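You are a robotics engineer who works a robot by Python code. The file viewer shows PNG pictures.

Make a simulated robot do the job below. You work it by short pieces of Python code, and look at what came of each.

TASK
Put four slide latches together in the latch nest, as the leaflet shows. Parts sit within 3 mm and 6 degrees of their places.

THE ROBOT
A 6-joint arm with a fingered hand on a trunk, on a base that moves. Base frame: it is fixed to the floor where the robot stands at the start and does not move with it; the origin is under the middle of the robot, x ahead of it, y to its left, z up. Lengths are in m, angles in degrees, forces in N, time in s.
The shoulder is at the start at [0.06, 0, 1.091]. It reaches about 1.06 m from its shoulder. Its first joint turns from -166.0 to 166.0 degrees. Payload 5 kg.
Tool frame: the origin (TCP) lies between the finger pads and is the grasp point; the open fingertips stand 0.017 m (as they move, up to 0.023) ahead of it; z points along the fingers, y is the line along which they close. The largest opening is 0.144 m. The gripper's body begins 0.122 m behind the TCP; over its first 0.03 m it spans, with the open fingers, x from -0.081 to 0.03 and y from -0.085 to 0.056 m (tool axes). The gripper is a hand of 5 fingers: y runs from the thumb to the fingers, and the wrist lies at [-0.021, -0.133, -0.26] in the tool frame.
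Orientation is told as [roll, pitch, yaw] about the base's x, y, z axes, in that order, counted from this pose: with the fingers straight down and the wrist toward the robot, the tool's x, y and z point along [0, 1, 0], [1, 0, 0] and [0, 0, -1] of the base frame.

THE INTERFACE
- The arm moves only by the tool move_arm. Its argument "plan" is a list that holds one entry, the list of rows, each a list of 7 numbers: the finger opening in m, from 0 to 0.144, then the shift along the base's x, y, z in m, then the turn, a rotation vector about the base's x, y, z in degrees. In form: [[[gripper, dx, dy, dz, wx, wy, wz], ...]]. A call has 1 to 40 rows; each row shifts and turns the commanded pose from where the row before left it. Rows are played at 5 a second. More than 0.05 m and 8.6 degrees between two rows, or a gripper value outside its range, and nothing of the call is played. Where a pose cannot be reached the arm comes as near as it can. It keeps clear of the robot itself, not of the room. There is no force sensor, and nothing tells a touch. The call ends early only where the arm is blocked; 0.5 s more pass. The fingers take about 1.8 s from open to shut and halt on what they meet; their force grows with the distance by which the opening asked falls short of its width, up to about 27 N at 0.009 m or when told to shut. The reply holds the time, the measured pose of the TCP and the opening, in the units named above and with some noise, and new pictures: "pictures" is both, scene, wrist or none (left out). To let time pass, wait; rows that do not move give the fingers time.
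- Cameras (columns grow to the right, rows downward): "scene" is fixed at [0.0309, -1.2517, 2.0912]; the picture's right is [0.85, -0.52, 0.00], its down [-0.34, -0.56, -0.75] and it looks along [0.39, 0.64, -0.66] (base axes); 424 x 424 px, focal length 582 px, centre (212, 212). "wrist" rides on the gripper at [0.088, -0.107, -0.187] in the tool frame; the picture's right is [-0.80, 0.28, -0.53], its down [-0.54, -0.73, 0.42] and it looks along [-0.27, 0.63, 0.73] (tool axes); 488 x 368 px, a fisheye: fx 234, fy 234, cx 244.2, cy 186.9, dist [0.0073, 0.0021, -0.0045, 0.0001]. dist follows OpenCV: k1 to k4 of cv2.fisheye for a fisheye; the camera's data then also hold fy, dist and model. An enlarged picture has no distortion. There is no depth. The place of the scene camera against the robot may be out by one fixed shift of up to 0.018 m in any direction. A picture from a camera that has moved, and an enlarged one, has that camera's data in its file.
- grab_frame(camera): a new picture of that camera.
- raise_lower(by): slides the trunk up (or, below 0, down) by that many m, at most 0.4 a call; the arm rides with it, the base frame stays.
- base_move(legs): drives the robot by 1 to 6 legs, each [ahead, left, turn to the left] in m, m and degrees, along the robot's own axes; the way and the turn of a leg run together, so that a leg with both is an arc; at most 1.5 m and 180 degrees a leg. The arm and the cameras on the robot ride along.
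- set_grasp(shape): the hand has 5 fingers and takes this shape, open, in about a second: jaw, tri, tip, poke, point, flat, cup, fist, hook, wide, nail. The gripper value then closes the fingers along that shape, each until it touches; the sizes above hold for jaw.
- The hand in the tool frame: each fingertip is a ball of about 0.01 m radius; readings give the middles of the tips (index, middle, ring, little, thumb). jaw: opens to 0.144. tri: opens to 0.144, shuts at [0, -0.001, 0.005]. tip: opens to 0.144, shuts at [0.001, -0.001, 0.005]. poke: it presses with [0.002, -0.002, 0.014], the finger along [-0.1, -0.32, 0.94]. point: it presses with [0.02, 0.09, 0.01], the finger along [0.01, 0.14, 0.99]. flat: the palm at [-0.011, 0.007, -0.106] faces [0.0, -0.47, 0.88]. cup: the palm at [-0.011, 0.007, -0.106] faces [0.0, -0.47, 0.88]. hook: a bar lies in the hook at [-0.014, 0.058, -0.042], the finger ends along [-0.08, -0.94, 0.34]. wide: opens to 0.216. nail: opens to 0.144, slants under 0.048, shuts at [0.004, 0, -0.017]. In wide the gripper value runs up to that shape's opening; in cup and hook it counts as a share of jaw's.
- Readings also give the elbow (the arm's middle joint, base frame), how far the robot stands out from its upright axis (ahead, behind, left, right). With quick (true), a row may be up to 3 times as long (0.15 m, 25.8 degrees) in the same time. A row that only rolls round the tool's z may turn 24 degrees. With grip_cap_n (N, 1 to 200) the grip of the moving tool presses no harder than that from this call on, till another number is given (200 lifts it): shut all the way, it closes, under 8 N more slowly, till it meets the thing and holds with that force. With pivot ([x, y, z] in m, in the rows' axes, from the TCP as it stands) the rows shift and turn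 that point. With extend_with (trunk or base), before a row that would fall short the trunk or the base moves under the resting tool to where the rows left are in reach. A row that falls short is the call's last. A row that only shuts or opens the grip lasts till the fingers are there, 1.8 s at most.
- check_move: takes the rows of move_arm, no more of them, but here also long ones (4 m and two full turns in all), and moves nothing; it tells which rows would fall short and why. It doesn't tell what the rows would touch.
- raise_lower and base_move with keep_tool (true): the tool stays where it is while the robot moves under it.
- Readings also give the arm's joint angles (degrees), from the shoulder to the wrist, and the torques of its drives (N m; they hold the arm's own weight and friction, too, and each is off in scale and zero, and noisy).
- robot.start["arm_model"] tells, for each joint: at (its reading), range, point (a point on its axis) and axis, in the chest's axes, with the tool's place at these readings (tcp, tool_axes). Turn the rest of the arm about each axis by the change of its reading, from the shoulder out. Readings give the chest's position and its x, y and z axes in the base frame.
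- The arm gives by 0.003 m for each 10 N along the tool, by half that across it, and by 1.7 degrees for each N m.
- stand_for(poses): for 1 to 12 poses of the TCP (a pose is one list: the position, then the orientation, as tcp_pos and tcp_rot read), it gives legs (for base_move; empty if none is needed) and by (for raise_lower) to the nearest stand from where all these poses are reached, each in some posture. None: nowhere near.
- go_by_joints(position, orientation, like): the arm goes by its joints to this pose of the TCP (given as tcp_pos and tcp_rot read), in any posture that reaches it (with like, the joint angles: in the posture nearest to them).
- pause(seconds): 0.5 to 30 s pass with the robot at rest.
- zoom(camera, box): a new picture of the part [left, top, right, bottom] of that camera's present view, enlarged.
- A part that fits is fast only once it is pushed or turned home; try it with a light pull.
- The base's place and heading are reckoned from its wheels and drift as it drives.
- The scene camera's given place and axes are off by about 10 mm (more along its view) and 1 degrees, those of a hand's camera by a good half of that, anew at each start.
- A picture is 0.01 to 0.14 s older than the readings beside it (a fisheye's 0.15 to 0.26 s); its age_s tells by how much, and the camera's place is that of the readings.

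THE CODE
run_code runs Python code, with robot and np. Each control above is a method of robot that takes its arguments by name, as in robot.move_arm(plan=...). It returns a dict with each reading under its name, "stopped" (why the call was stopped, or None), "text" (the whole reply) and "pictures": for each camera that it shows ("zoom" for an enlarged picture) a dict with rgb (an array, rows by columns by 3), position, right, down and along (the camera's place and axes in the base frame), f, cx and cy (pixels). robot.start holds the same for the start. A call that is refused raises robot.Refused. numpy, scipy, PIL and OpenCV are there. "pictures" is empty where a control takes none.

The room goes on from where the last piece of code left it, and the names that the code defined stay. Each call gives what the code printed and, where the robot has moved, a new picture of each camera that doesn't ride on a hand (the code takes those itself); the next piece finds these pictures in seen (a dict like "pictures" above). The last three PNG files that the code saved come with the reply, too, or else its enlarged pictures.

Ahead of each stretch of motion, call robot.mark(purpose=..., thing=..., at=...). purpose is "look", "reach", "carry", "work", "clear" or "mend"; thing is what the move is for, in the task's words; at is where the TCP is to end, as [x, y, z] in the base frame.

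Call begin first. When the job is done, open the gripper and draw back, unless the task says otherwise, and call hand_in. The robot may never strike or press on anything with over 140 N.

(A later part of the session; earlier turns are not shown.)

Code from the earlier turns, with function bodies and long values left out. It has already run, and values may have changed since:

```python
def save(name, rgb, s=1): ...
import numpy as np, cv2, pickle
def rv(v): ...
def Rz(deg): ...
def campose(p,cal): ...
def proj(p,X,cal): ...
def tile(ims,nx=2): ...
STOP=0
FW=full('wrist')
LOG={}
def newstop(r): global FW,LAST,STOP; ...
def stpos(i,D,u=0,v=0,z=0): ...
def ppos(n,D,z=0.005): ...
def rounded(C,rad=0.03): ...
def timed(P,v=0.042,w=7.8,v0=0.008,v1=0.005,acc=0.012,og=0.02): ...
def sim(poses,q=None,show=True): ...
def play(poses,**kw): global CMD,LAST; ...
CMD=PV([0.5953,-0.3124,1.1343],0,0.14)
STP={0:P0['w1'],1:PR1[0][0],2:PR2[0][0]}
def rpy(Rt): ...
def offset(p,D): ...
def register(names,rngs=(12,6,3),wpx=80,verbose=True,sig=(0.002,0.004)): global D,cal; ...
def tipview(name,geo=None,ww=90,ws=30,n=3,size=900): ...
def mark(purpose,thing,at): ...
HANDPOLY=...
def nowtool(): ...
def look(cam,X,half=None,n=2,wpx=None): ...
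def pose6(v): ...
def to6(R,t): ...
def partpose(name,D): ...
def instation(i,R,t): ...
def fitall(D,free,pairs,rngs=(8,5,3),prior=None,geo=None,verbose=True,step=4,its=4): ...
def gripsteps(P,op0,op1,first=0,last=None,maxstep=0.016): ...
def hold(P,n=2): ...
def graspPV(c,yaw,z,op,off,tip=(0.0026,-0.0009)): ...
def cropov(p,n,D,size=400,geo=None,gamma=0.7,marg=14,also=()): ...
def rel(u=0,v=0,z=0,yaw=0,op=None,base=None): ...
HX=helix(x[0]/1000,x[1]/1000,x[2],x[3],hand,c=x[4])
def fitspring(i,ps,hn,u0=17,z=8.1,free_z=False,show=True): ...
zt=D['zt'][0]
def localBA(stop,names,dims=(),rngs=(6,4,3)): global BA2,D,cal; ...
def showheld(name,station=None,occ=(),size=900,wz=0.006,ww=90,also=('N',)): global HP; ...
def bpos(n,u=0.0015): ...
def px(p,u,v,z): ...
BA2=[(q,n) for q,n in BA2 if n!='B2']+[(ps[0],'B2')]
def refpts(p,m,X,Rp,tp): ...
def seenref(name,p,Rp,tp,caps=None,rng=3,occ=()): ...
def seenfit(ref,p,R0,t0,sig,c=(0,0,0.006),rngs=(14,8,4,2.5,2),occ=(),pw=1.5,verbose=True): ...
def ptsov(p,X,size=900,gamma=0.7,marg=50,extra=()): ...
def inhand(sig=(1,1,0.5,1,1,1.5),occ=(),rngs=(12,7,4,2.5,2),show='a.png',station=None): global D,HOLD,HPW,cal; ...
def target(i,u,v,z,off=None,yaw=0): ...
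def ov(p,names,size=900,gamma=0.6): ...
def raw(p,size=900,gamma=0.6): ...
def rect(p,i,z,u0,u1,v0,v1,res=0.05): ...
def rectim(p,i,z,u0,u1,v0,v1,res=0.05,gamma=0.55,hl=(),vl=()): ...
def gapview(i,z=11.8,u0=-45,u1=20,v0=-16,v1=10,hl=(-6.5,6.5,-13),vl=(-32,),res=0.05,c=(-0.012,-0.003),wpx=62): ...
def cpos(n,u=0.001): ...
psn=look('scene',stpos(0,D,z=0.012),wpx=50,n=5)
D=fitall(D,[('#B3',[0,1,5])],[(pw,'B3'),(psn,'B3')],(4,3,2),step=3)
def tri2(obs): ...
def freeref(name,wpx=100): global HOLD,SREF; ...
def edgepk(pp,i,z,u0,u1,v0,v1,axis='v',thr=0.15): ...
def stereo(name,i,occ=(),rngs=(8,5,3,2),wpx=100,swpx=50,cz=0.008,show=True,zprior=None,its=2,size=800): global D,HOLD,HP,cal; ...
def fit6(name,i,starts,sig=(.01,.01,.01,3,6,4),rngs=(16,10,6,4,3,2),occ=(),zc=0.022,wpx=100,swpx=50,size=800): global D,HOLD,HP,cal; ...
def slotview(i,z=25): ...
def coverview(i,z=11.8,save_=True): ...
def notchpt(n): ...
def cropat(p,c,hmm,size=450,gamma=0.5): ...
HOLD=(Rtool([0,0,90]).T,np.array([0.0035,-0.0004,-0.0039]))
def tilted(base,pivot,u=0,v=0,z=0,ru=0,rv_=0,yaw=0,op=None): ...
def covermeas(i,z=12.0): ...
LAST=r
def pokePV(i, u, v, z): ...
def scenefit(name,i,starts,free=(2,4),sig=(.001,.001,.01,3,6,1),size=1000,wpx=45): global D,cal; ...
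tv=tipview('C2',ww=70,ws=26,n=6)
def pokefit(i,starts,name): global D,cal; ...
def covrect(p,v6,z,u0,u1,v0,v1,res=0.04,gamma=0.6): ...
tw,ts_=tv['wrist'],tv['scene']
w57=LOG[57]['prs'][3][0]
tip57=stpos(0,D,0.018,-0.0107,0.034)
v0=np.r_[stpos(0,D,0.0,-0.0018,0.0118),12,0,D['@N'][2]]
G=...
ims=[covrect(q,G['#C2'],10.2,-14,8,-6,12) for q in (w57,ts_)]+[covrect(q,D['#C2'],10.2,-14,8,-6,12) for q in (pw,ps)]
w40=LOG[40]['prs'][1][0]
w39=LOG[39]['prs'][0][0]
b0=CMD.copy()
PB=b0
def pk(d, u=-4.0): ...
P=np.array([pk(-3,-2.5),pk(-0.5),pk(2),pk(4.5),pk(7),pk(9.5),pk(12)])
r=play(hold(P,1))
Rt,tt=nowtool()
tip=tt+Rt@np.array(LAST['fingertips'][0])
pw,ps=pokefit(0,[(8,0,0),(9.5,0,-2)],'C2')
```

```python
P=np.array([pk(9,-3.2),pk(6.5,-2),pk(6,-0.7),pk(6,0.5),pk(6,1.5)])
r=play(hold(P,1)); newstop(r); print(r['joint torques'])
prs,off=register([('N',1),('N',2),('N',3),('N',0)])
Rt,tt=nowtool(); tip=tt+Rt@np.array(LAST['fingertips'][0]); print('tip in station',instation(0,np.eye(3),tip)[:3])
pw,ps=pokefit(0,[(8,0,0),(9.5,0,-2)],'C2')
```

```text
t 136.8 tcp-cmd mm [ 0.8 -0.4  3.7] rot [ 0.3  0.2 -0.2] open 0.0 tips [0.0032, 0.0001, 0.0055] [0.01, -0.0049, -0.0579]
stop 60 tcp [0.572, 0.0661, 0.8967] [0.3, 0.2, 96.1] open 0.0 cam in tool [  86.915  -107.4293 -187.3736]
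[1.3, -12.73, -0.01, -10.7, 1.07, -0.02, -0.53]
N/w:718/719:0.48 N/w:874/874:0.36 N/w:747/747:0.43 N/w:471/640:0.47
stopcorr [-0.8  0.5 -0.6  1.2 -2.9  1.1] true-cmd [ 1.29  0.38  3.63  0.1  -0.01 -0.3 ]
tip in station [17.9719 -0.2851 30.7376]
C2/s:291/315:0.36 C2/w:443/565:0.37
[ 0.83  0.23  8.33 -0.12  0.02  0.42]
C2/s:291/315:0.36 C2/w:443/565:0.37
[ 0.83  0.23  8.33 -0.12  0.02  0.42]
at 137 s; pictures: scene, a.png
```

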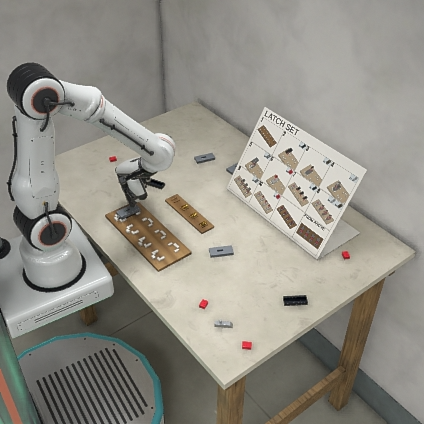

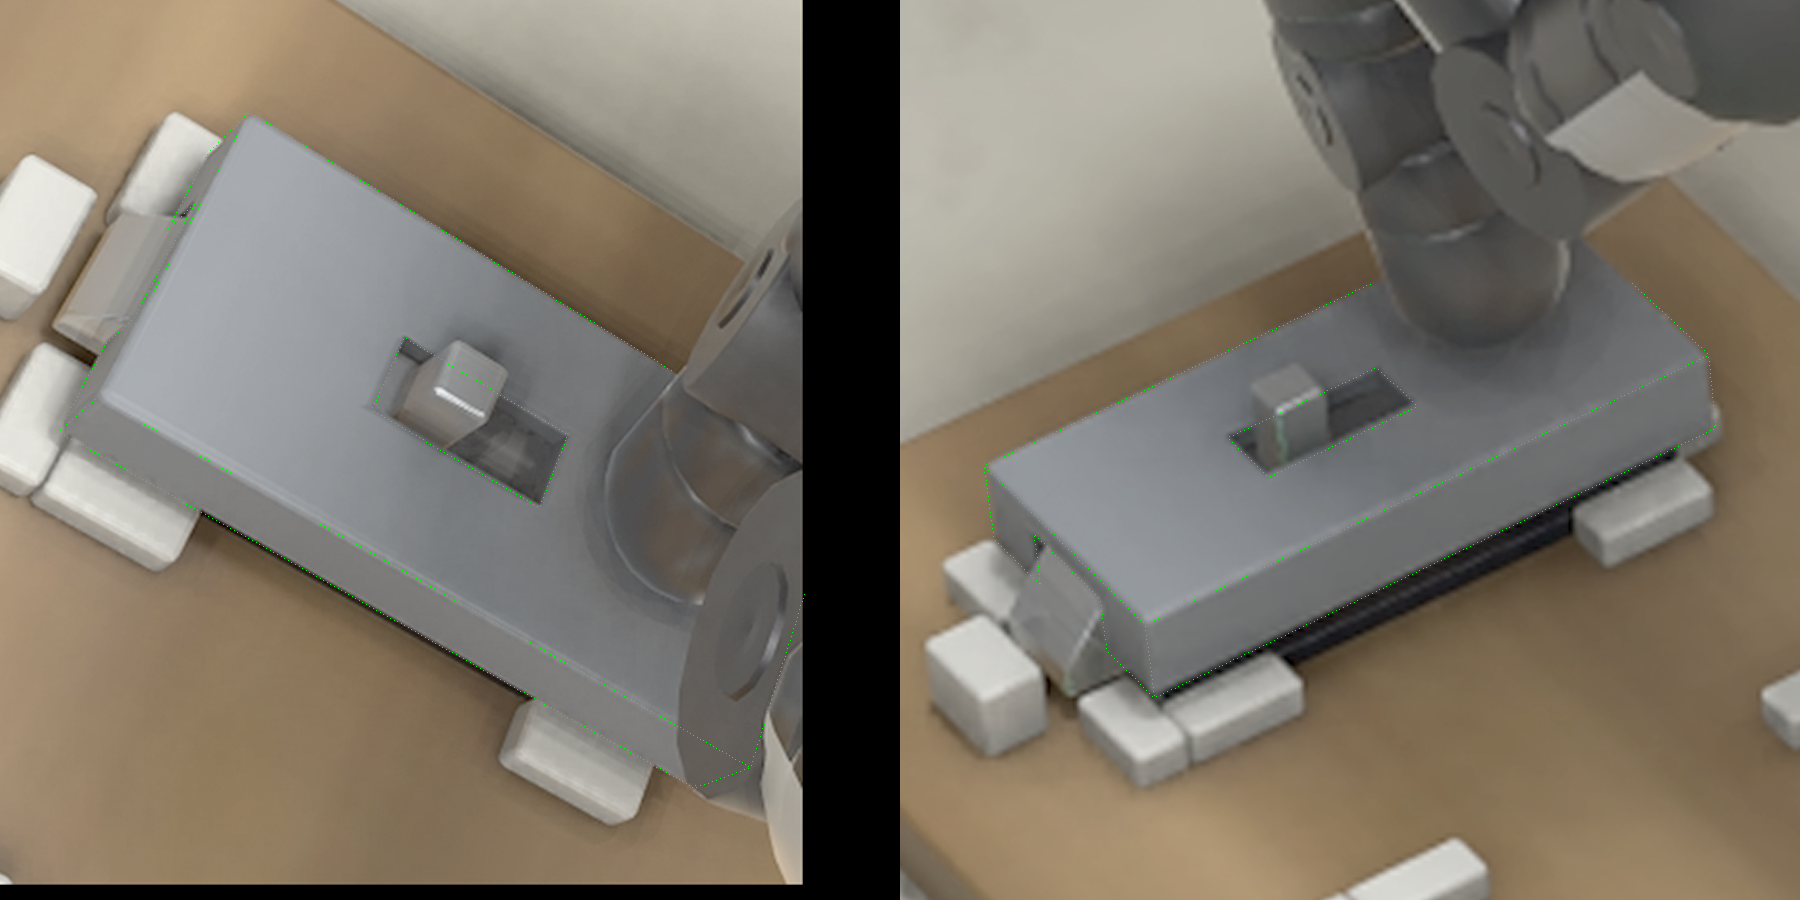

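```python
P=np.array([pk(8.5,0.6),pk(11,0),pk(13,-0.3),pk(14.5,-0.3)])
r=play(hold(P,1)); newstop(r); print(r['joint torques'])
prs,off=register([('N',1),('N',2),('N',3),('N',0)])
Rt,tt=nowtool(); tip=tt+Rt@np.array(LAST['fingertips'][0]); print('tip in station',instation(0,np.eye(3),tip)[:3])
pw,ps=pokefit(0,[(8,0,0)],'C2')
save('b.png',np.hstack([covrect(q,D['#C2'],10.2,-14,8,-6,12) for q in (pw,ps)]))
```

```text
t 138.2 tcp-cmd mm [ 1.1  2.8 10. ] rot [ 0.2  0.1 -0.6] open 0.0 tips [0.0035, -0.0018, 0.0027] [0.01, -0.0049, -0.0579]
stop 61 tcp [0.5703, 0.071, 0.8945] [0.2, 0.1, 95.8] open 0.0 cam in tool [  84.5056 -109.3169 -189.7157]
[1.19, -5.68, -0.11, -3.79, -1.46, -1.7, -0.65]
N/w:718/721:0.48 N/w:881/883:0.38 N/w:783/784:0.38 N/w:490/659:0.59
stopcorr [-1.3  0.2 -1.7 -1.6 -2.1  1.6] true-cmd [ 3.41  1.75 11.12  0.03 -0.09 -0.49]
tip in station [18.1291  0.8397 32.5184]
C2/s:296/319:0.39 C2/w:457/568:0.42
[ 0.8   0.26  8.21 -0.28  0.1   0.44]
wrist k [0.303 0.519]
scene k [0.549 1.04 ]
at 138 s; pictures: scene, a.png, b.png
```

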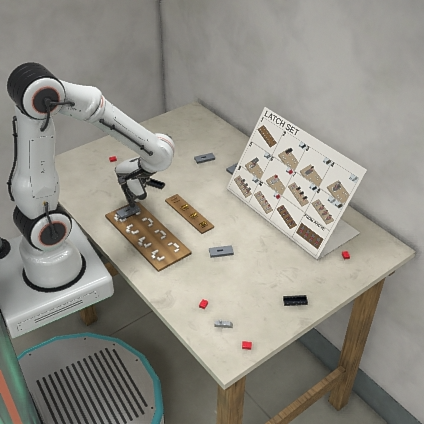

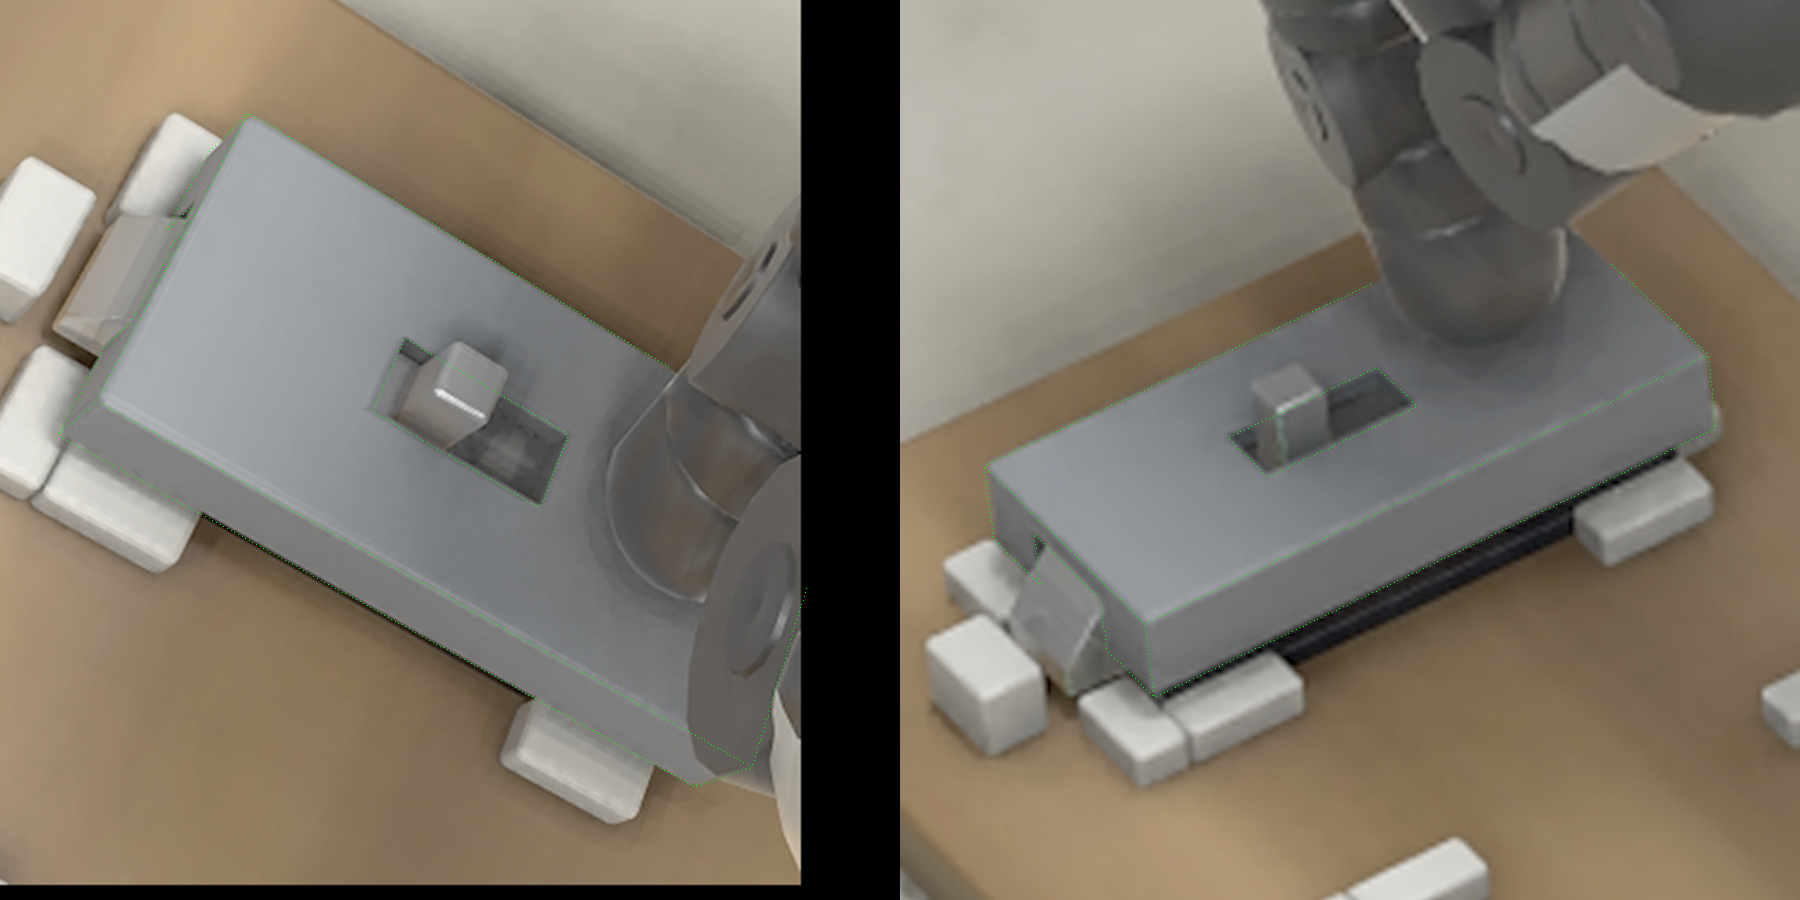

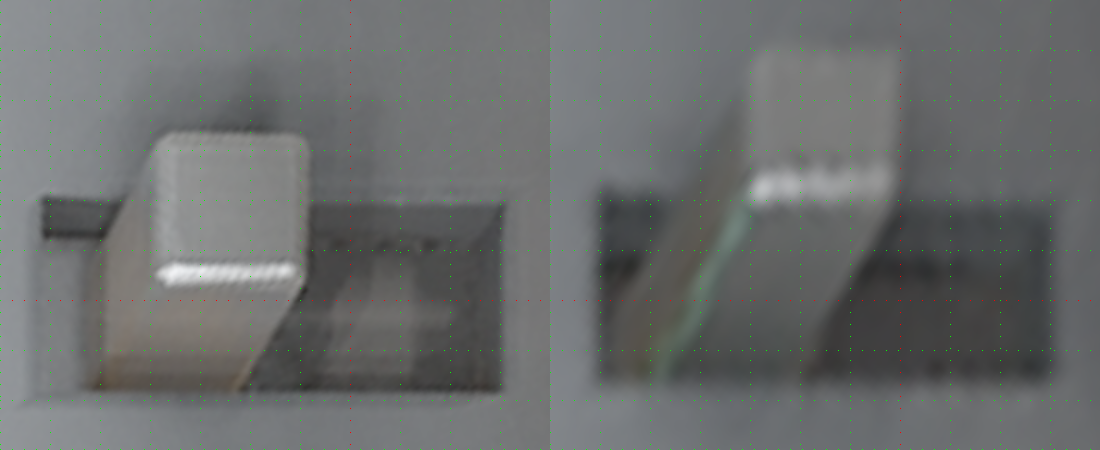

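```python
D['#C2']=np.r_[stpos(0,D,0.0008,0.0002,0.0081),0,0,D['@N'][2]+0.43]
D['#H3']=np.r_[stpos(0,D,0.0005,0.0002,0),0,0,D['@N'][2]+0.43]
D['#B3']=np.r_[stpos(0,D,-0.0151,0.0004,0.003),0,0,D['@N'][2]]
top=rel(1,6,26,base=PB)
mark('clear','cover',top)
P=np.array([pk(10,-0.3),pk(4,-0.3),pk(-3,-0.3),rel(0.3,2,12,base=PB),top]); r=play(P)
r=robot.set_grasp(shape='nail'); LAST=r; CMD[6]=0.144; print(r['time_s'],r['opening'],r['fingertips'][0],r['fingertips'][4])
def kpos(n): return ppos(n,D,0)
g=graspPV(kpos('K1'),D['@K1'][2]+90,zt+0.013,0.028,np.array([0.002,0.0005,-0.0008,0,0,-0.4,0]),tip=(0.0033,-0.0004)); print(g)
b=g.copy(); b[2]=zt+0.045
P=timed(rounded([CMD,b,g],0.04),v=0.038,w=8,v0=0.008,v1=0.003,acc=0.009); P=gripsteps(P,0.144,0.028,first=0,maxstep=0.016); P=hold(P,1); sim(P); print(np.round(P[:,[0,1,2,6]],3))
```

```text
t 139.7 tcp-cmd mm [-0.   1.1 -0.3] rot [ 0.   0.6 -0.2] open 0.0 tips [0.0034, 0.001, 0.0039] [0.01, -0.0049, -0.0579]
140.6 0.1306 [0.0, 0.078, 0.0046] [0.0014, -0.0782, 0.0047]
[ 0.6382  0.3679  0.863   0.      0.     79.4203  0.028 ]
rows 15 ikerr 0.0 max step [5. 3. 4. 4. 5. 5.] end q [-41.  25. 112.  54.  30. -99.] min [ -41.   -2.  111.   27.   30. -138.] max [ -6.  25. 136.  54.  67. -95.]
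[[0.572 0.079 0.929 0.13 ]
 [0.576 0.095 0.927 0.115]
 [0.581 0.12  0.924 0.1  ]
 [0.589 0.152 0.92  0.086]
 [0.597 0.188 0.916 0.072]
 [0.605 0.224 0.912 0.057]
 [0.613 0.259 0.907 0.042]
 [0.621 0.293 0.903 0.028]
 [0.628 0.322 0.9   0.028]
 [0.633 0.345 0.896 0.028]
 [0.637 0.363 0.889 0.028]
 [0.638 0.368 0.876 0.028]
 [0.638 0.368 0.867 0.028]
 [0.638 0.368 0.863 0.028]
 [0.638 0.368 0.863 0.028]]
at 141 s; pictures: scene
```

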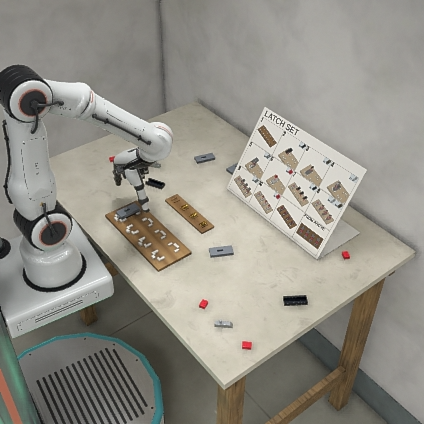

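```python
mark('reach','knob',[*kpos('K1')[:2],zt-0.004])
r=play(P,grip_cap_n=10); newstop(r)
prs,off=register(['K1','H1','H2','B2'])
o=localBA(STOP,['K1','H1','B2'])
Rt,tt=nowtool(); print('tool',tt,rpy(Rt),'height over table',(tt[2]-zt)*1000, D['@K1'])
print('knob in tool',Rt.T@(kpos('K1')-tt)*1000, 'yaw rel',D['@K1'][2]+90-rpy(Rt)[2])
tv=tipview('K1',ww=80,ws=35); save('w.png',FW['rgb'],2)
ps=look('scene',stpos(0,D,z=0.012),wpx=32,n=12); save('a.png',cropov(ps,'C2',D,700,gamma=0.6,marg=30,also=('B3',)))
```

```text
t 144.2 tcp-cmd mm [1.3 2.6 0.1] rot [ 0.1  0.1 -0.1] open 0.0269 tips [0.0034, 0.024, -0.0165] [0.0026, -0.0253, -0.0167]
stop 62 tcp [0.6395, 0.3705, 0.8631] [0.1, 0.1, 79.3] open 0.0269 cam in tool [  86.7016 -107.1217 -187.7623]
K1/w:112/112:0.39 H1/w:470/473:0.22 H2/w:0/0:0.00 B2/w:217/221:0.40
stopcorr [ 1.1 -1.6 -0.8  1.9 -0.1  1.2] true-cmd [ 3.16  1.34 -0.11  0.06 -0.02  0.01]
K1/w:110/111:0.31 H1/w:471/473:0.20 H2/w:0/0:0.00 B2/w:212/218:0.34
stopcorr [ 0.7 -2.6 -1.2  6.5 -2.6  2.1] true-cmd [ 3.06  1.25  0.22 -0.03 -0.3   0.06]
tool [0.6413 0.3692 0.8632] [-0.0269 -0.3037 79.4759] height over table 14.016296502266101 [ 0.6372  0.3688 -9.3869]
knob in tool [ 3.9918 -1.1646 14.0085] yaw rel 1.137181688708722
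at 144 s; pictures: scene, b.png, w.png, a.png
```

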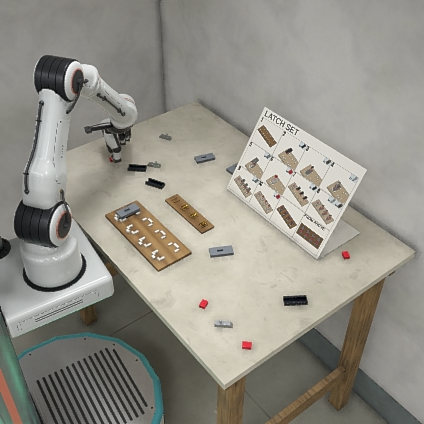

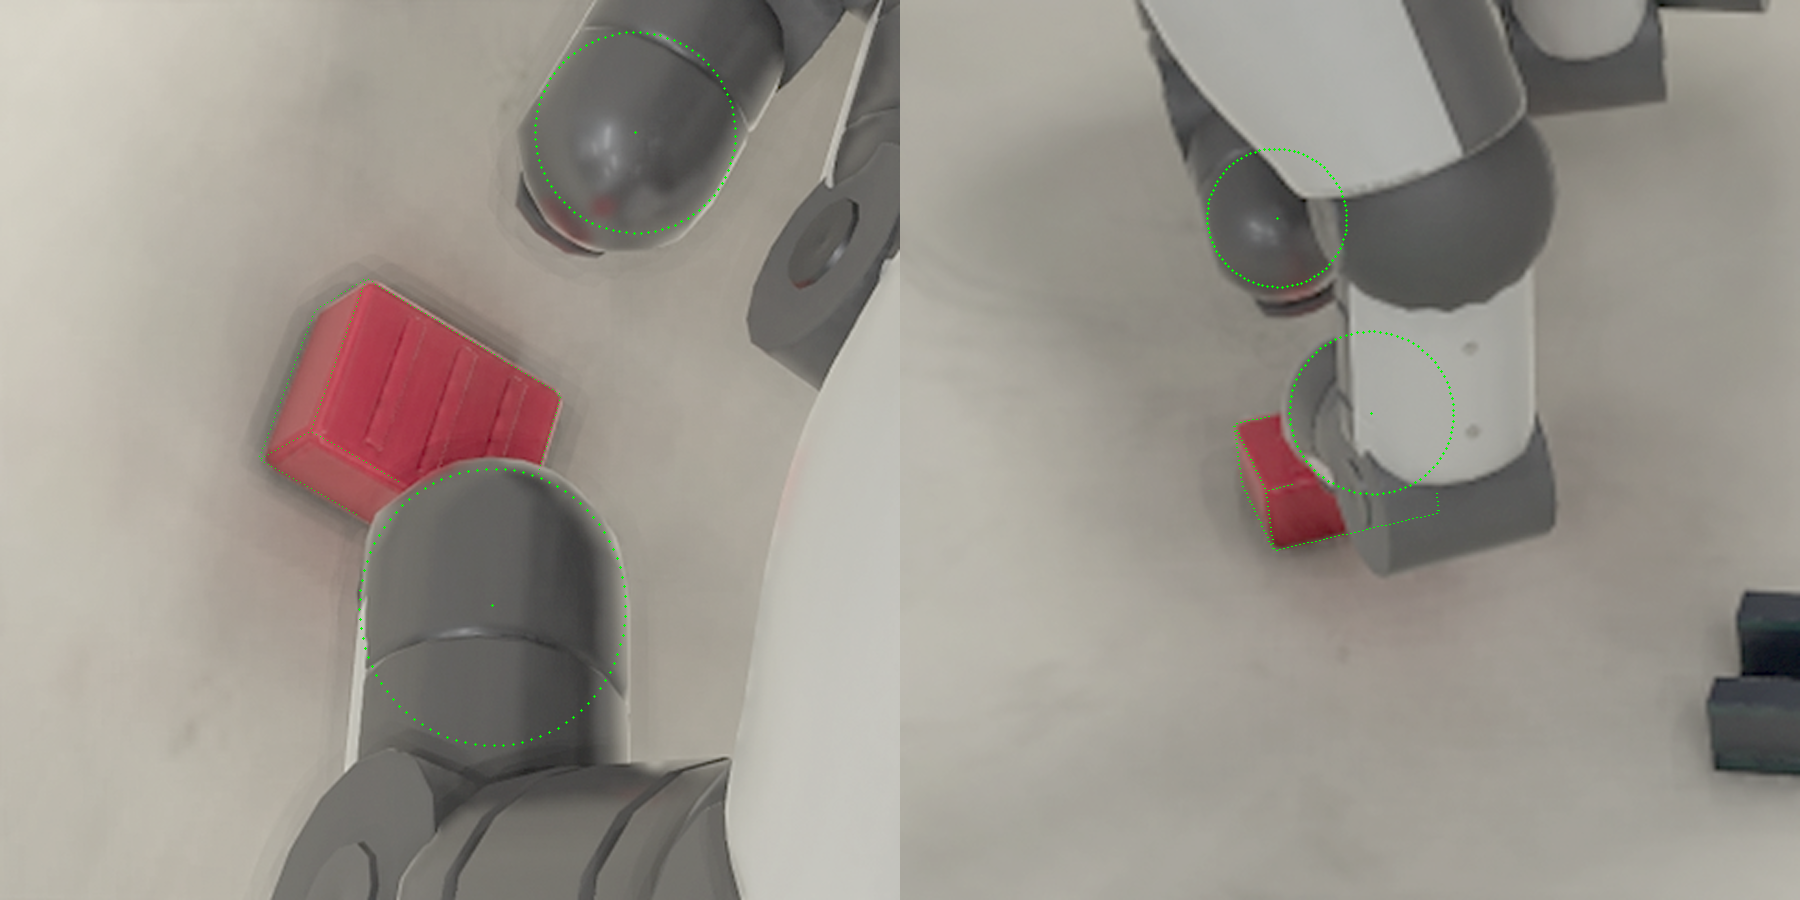

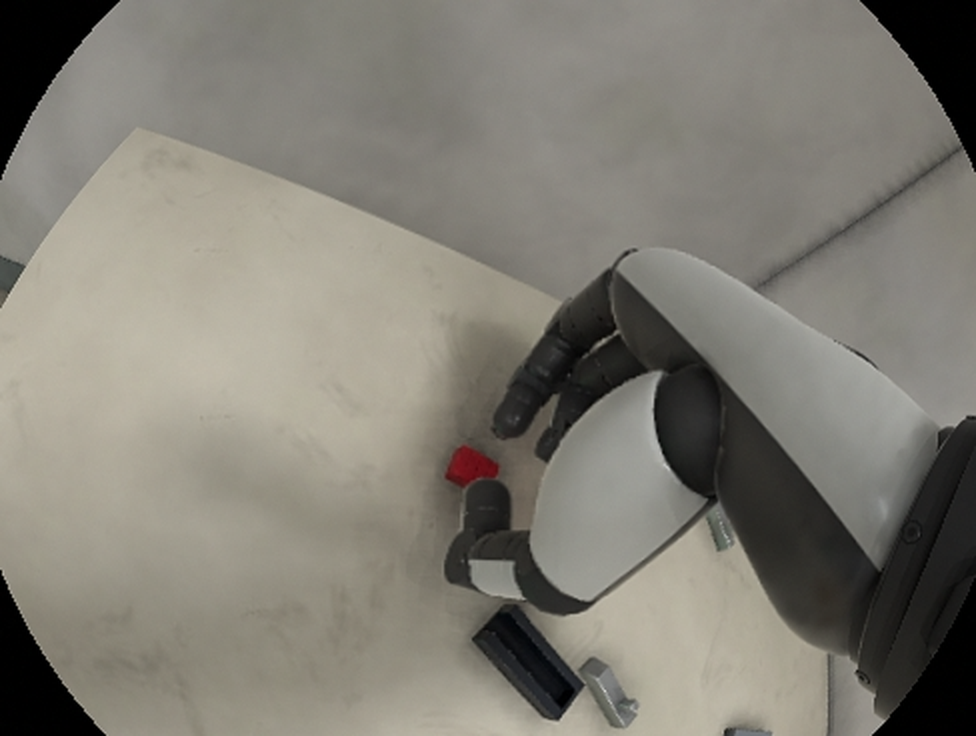

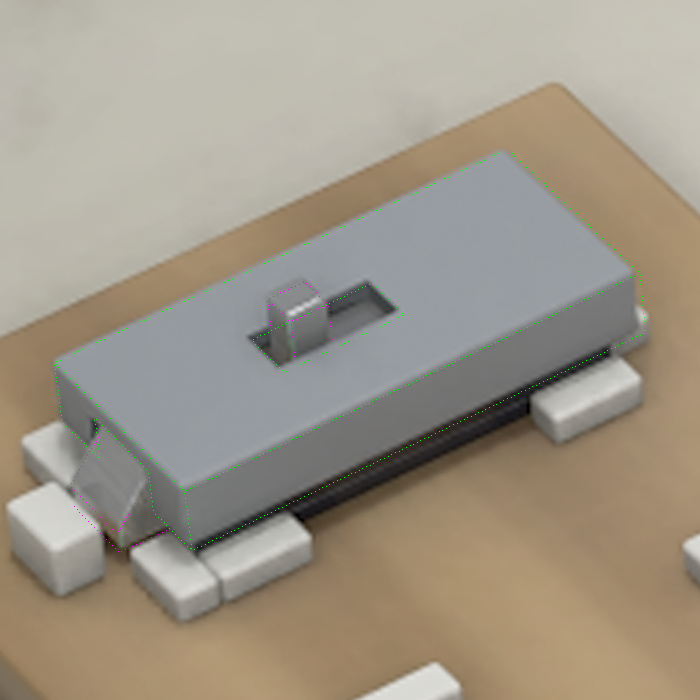

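```python
G=fitall(D,[('#C2',[0,1,5])],[(ps,'C2')],(6,4,3),step=3); print('C2',np.round(instation(0,*partpose('C2',G)),2)); D=G; cal=D
off=offset(STP[STOP],D)
g=graspPV(kpos('K1'),D['@K1'][2]+90,zt-0.0036,0.028,off*[1,1,1,0,0,1,0]-np.array([0.0004,0.0003,0.0005,0,0,0,0]),tip=(0.0033,-0.0002)); print(g,CMD)
P=timed(np.linspace(CMD,g,50),v=0.007,v0=0.004,v1=0.002,acc=0.004); P[:,6]=0.028; P=hold(P,1)
r=play(P); newstop(r)
prs,off=register(['K1','H1','B2'])
Rt,tt=nowtool(); print('tool',tt,rpy(Rt),'height over table',(tt[2]-zt)*1000)
print('knob in tool',Rt.T@(kpos('K1')-tt)*1000, 'yaw rel',D['@K1'][2]+90-rpy(Rt)[2])
tv=tipview('K1',ww=70,ws=30)
```

```text
C2/s:436/447:0.46
C2 [0.56 0.92 8.1  0.   0.   0.36]
[ 0.6378  0.3675  0.8458  0.      0.     80.5575  0.028 ] [ 0.6382  0.3679  0.863   0.      0.     79.4203  0.028 ]
t 145.2 tcp-cmd mm [ 0.9  2.4 -1.7] rot [ 0.2  0.3 -0.2] open 0.0268 tips [0.0034, 0.024, -0.0165] [0.0026, -0.0253, -0.0167]
stop 63 tcp [0.6387, 0.3699, 0.8441] [0.2, 0.3, 80.4] open 0.0268 cam in tool [  85.5301 -107.2329 -188.7437]
K1/w:148/154:0.29 H1/w:492/501:0.20 B2/w:223/232:0.38
stopcorr [-0.8 -1.6 -0.3  6.3 -4.2 -2.2] true-cmd [ 2.96  1.64  0.44  0.06 -0.25 -0.32]
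tool [0.6408 0.3692 0.8463] [ 0.0648 -0.2507 80.2414] height over table -2.873235098422189
knob in tool [ 3.4831 -0.9328 -2.8734] yaw rel 0.37172830826250447
at 145 s; pictures: scene, b.png
```

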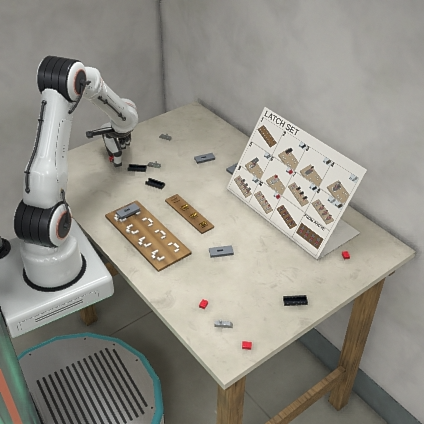

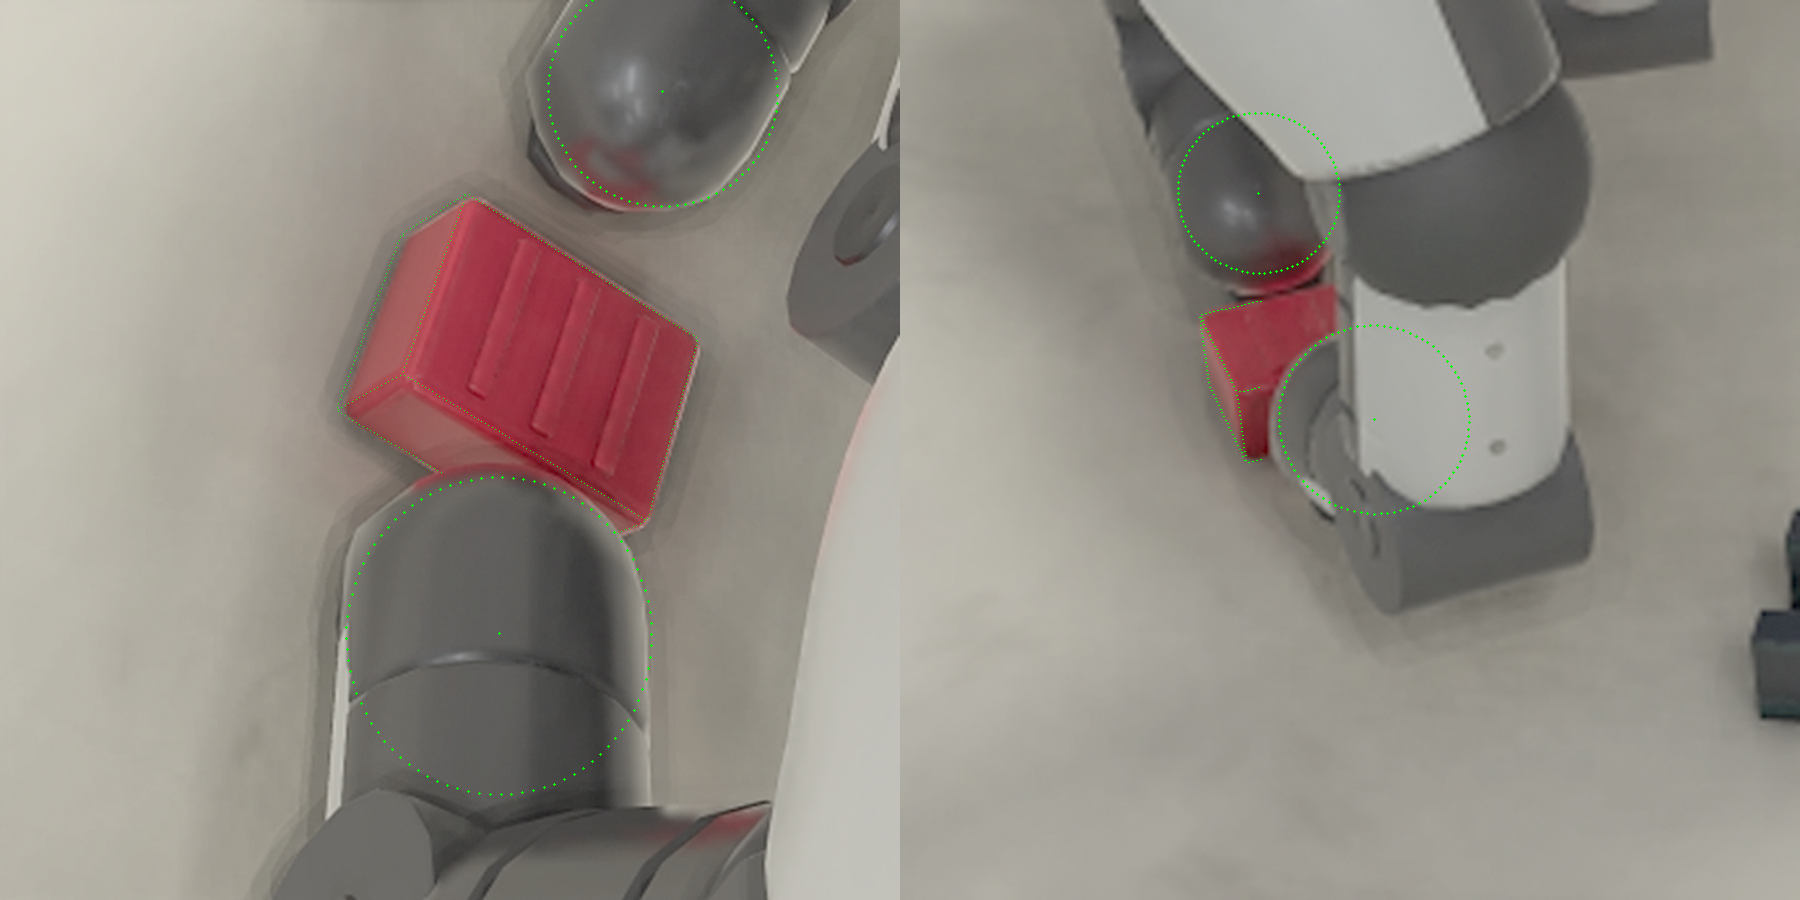

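```python
HANDPOLY0=HANDPOLY.copy()
HANDPOLY=np.array([(266,262),(268,238),(278,208),(300,186),(303,140),(318,120),(488,120),(488,368),(380,368),(345,258),(285,302),(262,292)],np.float32)
pK=look('wrist',kpos('K1')+[0,0,0.006],wpx=60,n=4); sK=look('scene',kpos('K1')+[0,0,0.006],wpx=24,n=10)
G=fitall(D,['@K1',('K',[0,1,2])],[(pK,'K1')]+[(p,n) for p,n in BA2 if n=='K1'],(4,3,2),step=3); print(G['K'],G['@K1']); 
D['K']=G['K']; D['@K1']=G['@K1']; cal=D
Rp0,tp0=freeref('K1',60); H0=(HOLD[0].copy(),HOLD[1].copy()); print(H0[1]*1000)
g=CMD.copy(); g[6]=0
r=play([g,g],grip_cap_n=10); newstop(r)
prs,off=register(['H1','B2'])
for sig in [(3,3,0.05,0.05,0.05,3),(3,3,0.5,3,2,3)]:
    HOLD=(H0[0].copy(),H0[1].copy()); x=inhand(sig,rngs=(16,10,5,3,2))
tv=tipview('K1',ww=70,ws=30)
```

```text
K1/w:262/290:0.25 K1/s:48/48:0.35 K1/w:20/20:0.21 K1/w:122/150:0.21
[0.0237 0.017  0.0102] [ 0.6372  0.3688 -9.6538]
[ 3.4987 -0.9962 -2.8737]
t 146.5 tcp-cmd mm [ 1.8  2.6 -1.3] rot [ 0.2  0.4 -0.3] open 0.0145 tips [0.005, 0.016, -0.0171] [0.0026, -0.0182, -0.0195]
stop 64 tcp [0.6396, 0.3701, 0.8445] [0.2, 0.4, 80.3] open 0.0145 cam in tool [  86.1469 -107.7419 -187.8528]
H1/w:503/506:0.25 B2/w:221/234:0.35
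stopcorr [-0.5 -2.4 -1.4  9.4 -3.8  3.9] true-cmd [ 3.16  1.68 -0.79  0.06 -0.3  -0.15]
change (mm,deg, part axes) [ 0.52  2.1   0.    0.   -0.    1.86] n 115 / 236 med 0.61
in tool [ 2.98  1.11 -2.87] world [ 0.6382  0.3708  0.8479  0.0542 -0.0096 -7.6329]
change (mm,deg, part axes) [ 0.91  2.25 -0.22  1.23  2.93  3.61] n 138 / 236 med 0.57
in tool [ 2.9   1.37 -2.65] world [ 0.6383  0.371   0.8477  1.3747  2.8829 -5.8719]
at 147 s; pictures: scene, a.png, b.png
```

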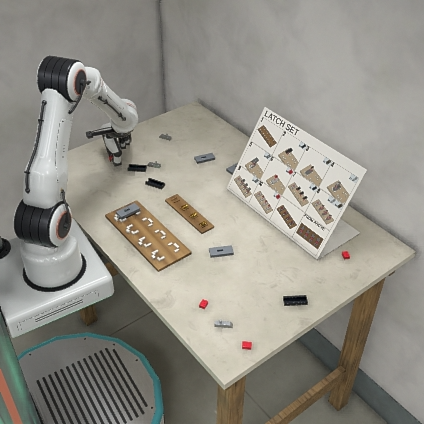

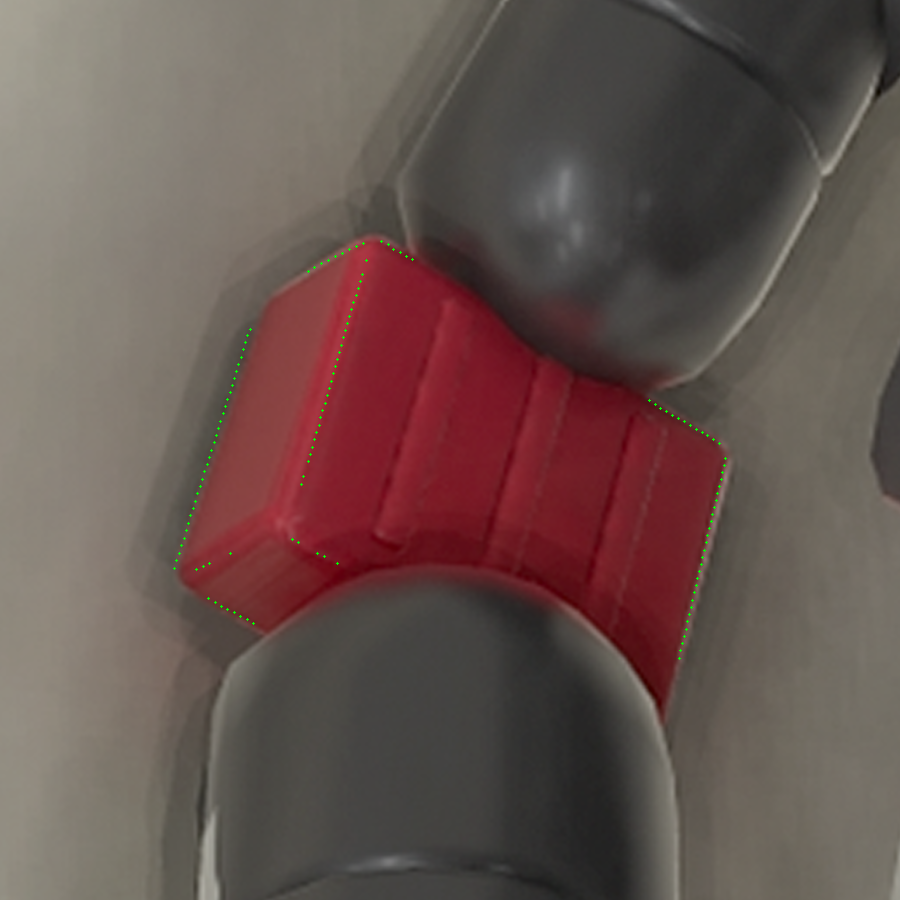

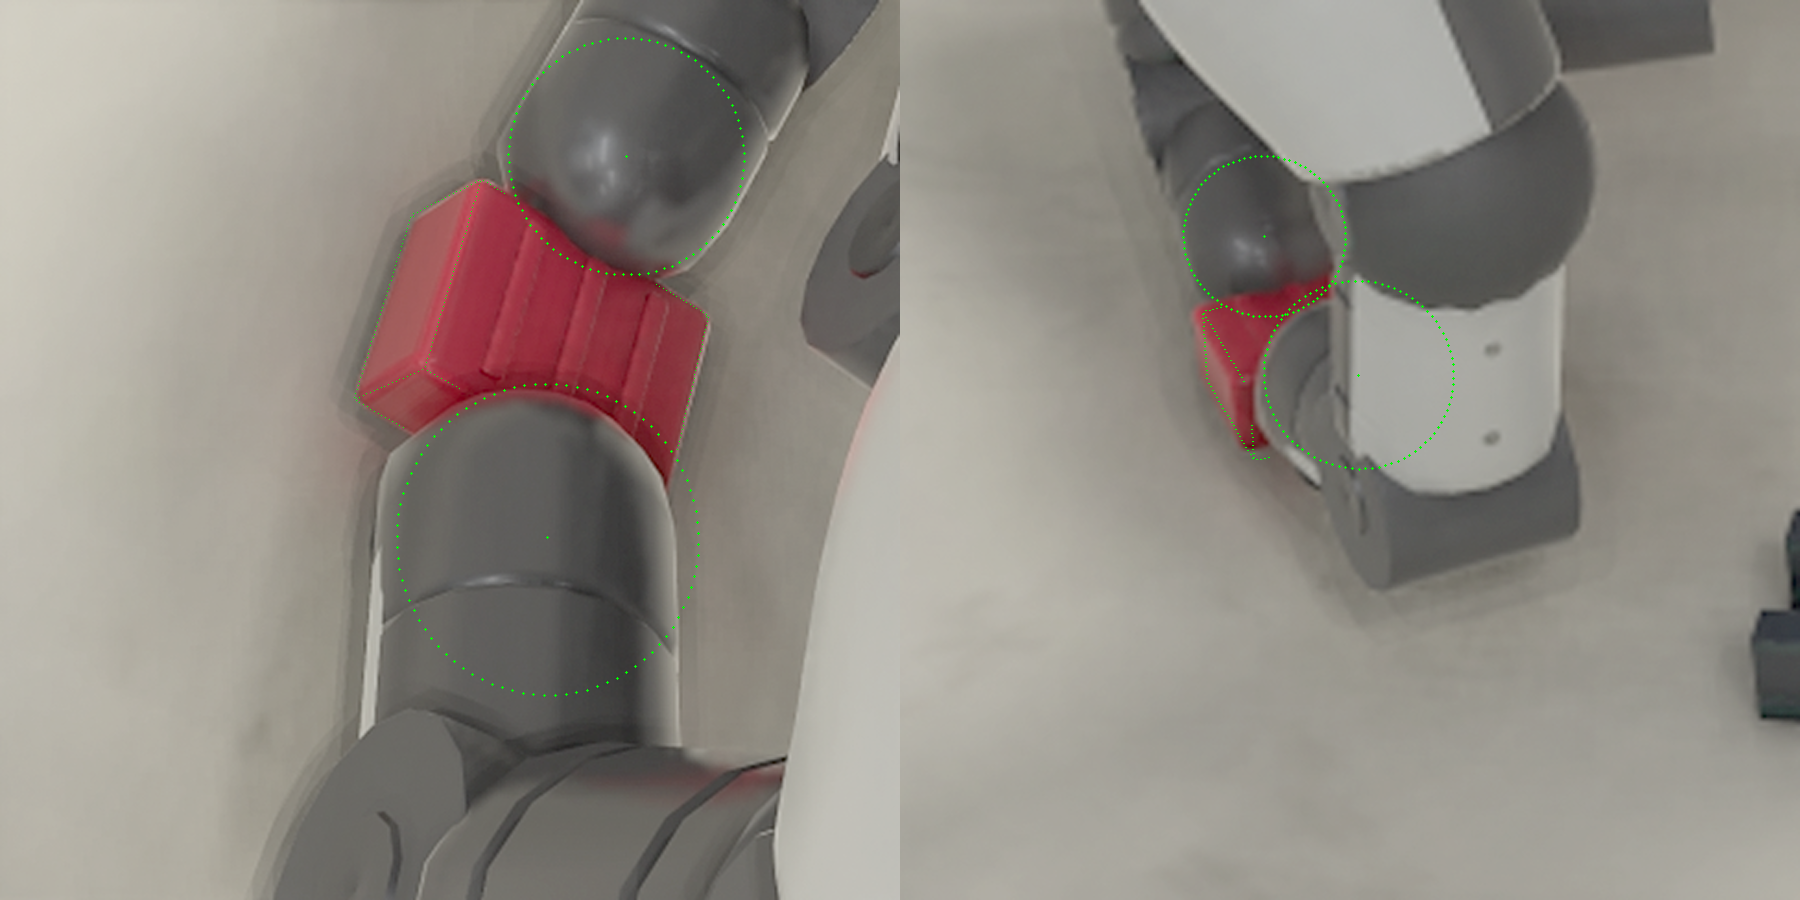

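```python
Rt,tt=nowtool()
HOLD=(Rt.T@Rz(-7.0),np.array([0.0033,0.0,-0.0045]))
offN=np.array([0.0022,0.0016,-0.0006,0,0,-0.35,0])
def tpose(i,u,v,z,ru=0,rv_=0,yaw=0,off=None):
    """commanded pose that puts the held part's origin at (u,v,z) of station i, tipped by ru, rv_ (deg about u, v)"""
    Rp=Rz(D['@N'][2])@Rz(yaw)@rv(np.radians([ru,rv_,0])); Rt=Rp@HOLD[0].T; e=rpy(Rt); e[2]=96+(e[2]-96+180)%360-180
    return np.r_[stpos(i,D,u/1000,v/1000,z/1000)-Rt@HOLD[1],e,CMD[6]]-(offN if off is None else off)
gN=tpose(0,-5.2,-0.3,30,5,5,0); print(gN)
mark('carry','knob',tpose(0,-8,0.5,19))
a=CMD.copy(); a[2]=zt+0.032; b=gN.copy(); b[2]+=0.008
P=timed(rounded([CMD,a,b,gN],0.025),v=0.026,w=7,v0=0.004,v1=0.003,acc=0.006); P[:,6]=0; P=hold(P,1); sim(P); print(np.round(P[:,:3],3))
r=play(P); newstop(r)
prs,off=register([('N',0),('N',1),('N',2),('N',3),'C2'])
Rt,tt=nowtool(); D['#K1']=to6(Rt@HOLD[0],tt+Rt@HOLD[1])
showheld('K1',0,occ=('C2',),ww=70)
```

```text
[ 0.5469  0.0632  0.8863  5.2962 -5.0654 93.5354  0.    ]
rows 20 ikerr 0.0 max step [4. 3. 3. 3. 3. 5.] end q [  -0.    5.  139.   33.   68. -148.] min [ -41.    4.  111.   33.   29. -148.] max [ -0.  27. 139.  56.  68. -99.]
[[0.638 0.368 0.851]
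 [0.638 0.368 0.861]
 [0.636 0.363 0.876]
 [0.63  0.343 0.882]
 [0.623 0.319 0.883]
 [0.616 0.294 0.884]
 [0.609 0.27  0.885]
 [0.601 0.246 0.886]
 [0.594 0.222 0.887]
 [0.587 0.197 0.888]
 [0.58  0.173 0.89 ]
 [0.572 0.149 0.891]
 [0.566 0.126 0.892]
 [0.56  0.107 0.892]
 [0.555 0.09  0.893]
 [0.551 0.078 0.893]
 [0.548 0.068 0.893]
 [0.547 0.063 0.89 ]
 [0.547 0.063 0.886]
 [0.547 0.063 0.886]]
t 151.0 tcp-cmd mm [1.1 1.1 0.6] rot [ 0.   0.2 -0.3] open 0.0123 tips [0.0038, 0.015, -0.0157] [0.0031, -0.0188, -0.0177]
stop 65 tcp [0.548, 0.0643, 0.8869] [5.3, -4.9, 93.2] open 0.0123 cam in tool [  85.5116 -106.5841 -186.1071]
N/w:412/513:0.50 N/w:635/638:0.56 N/w:819/819:0.55 N/w:799/799:0.44 C2/w:0/0:0.00
stopcorr [ 1.6  0.6  2.3 -4.1 14.5  2.2] true-cmd [ 2.16  2.09  0.44  0.77  0.19 -0.45]
in station [-5.12  0.21 31.07  4.85  5.78 -0.08]
at 151 s; pictures: scene, b.png
```

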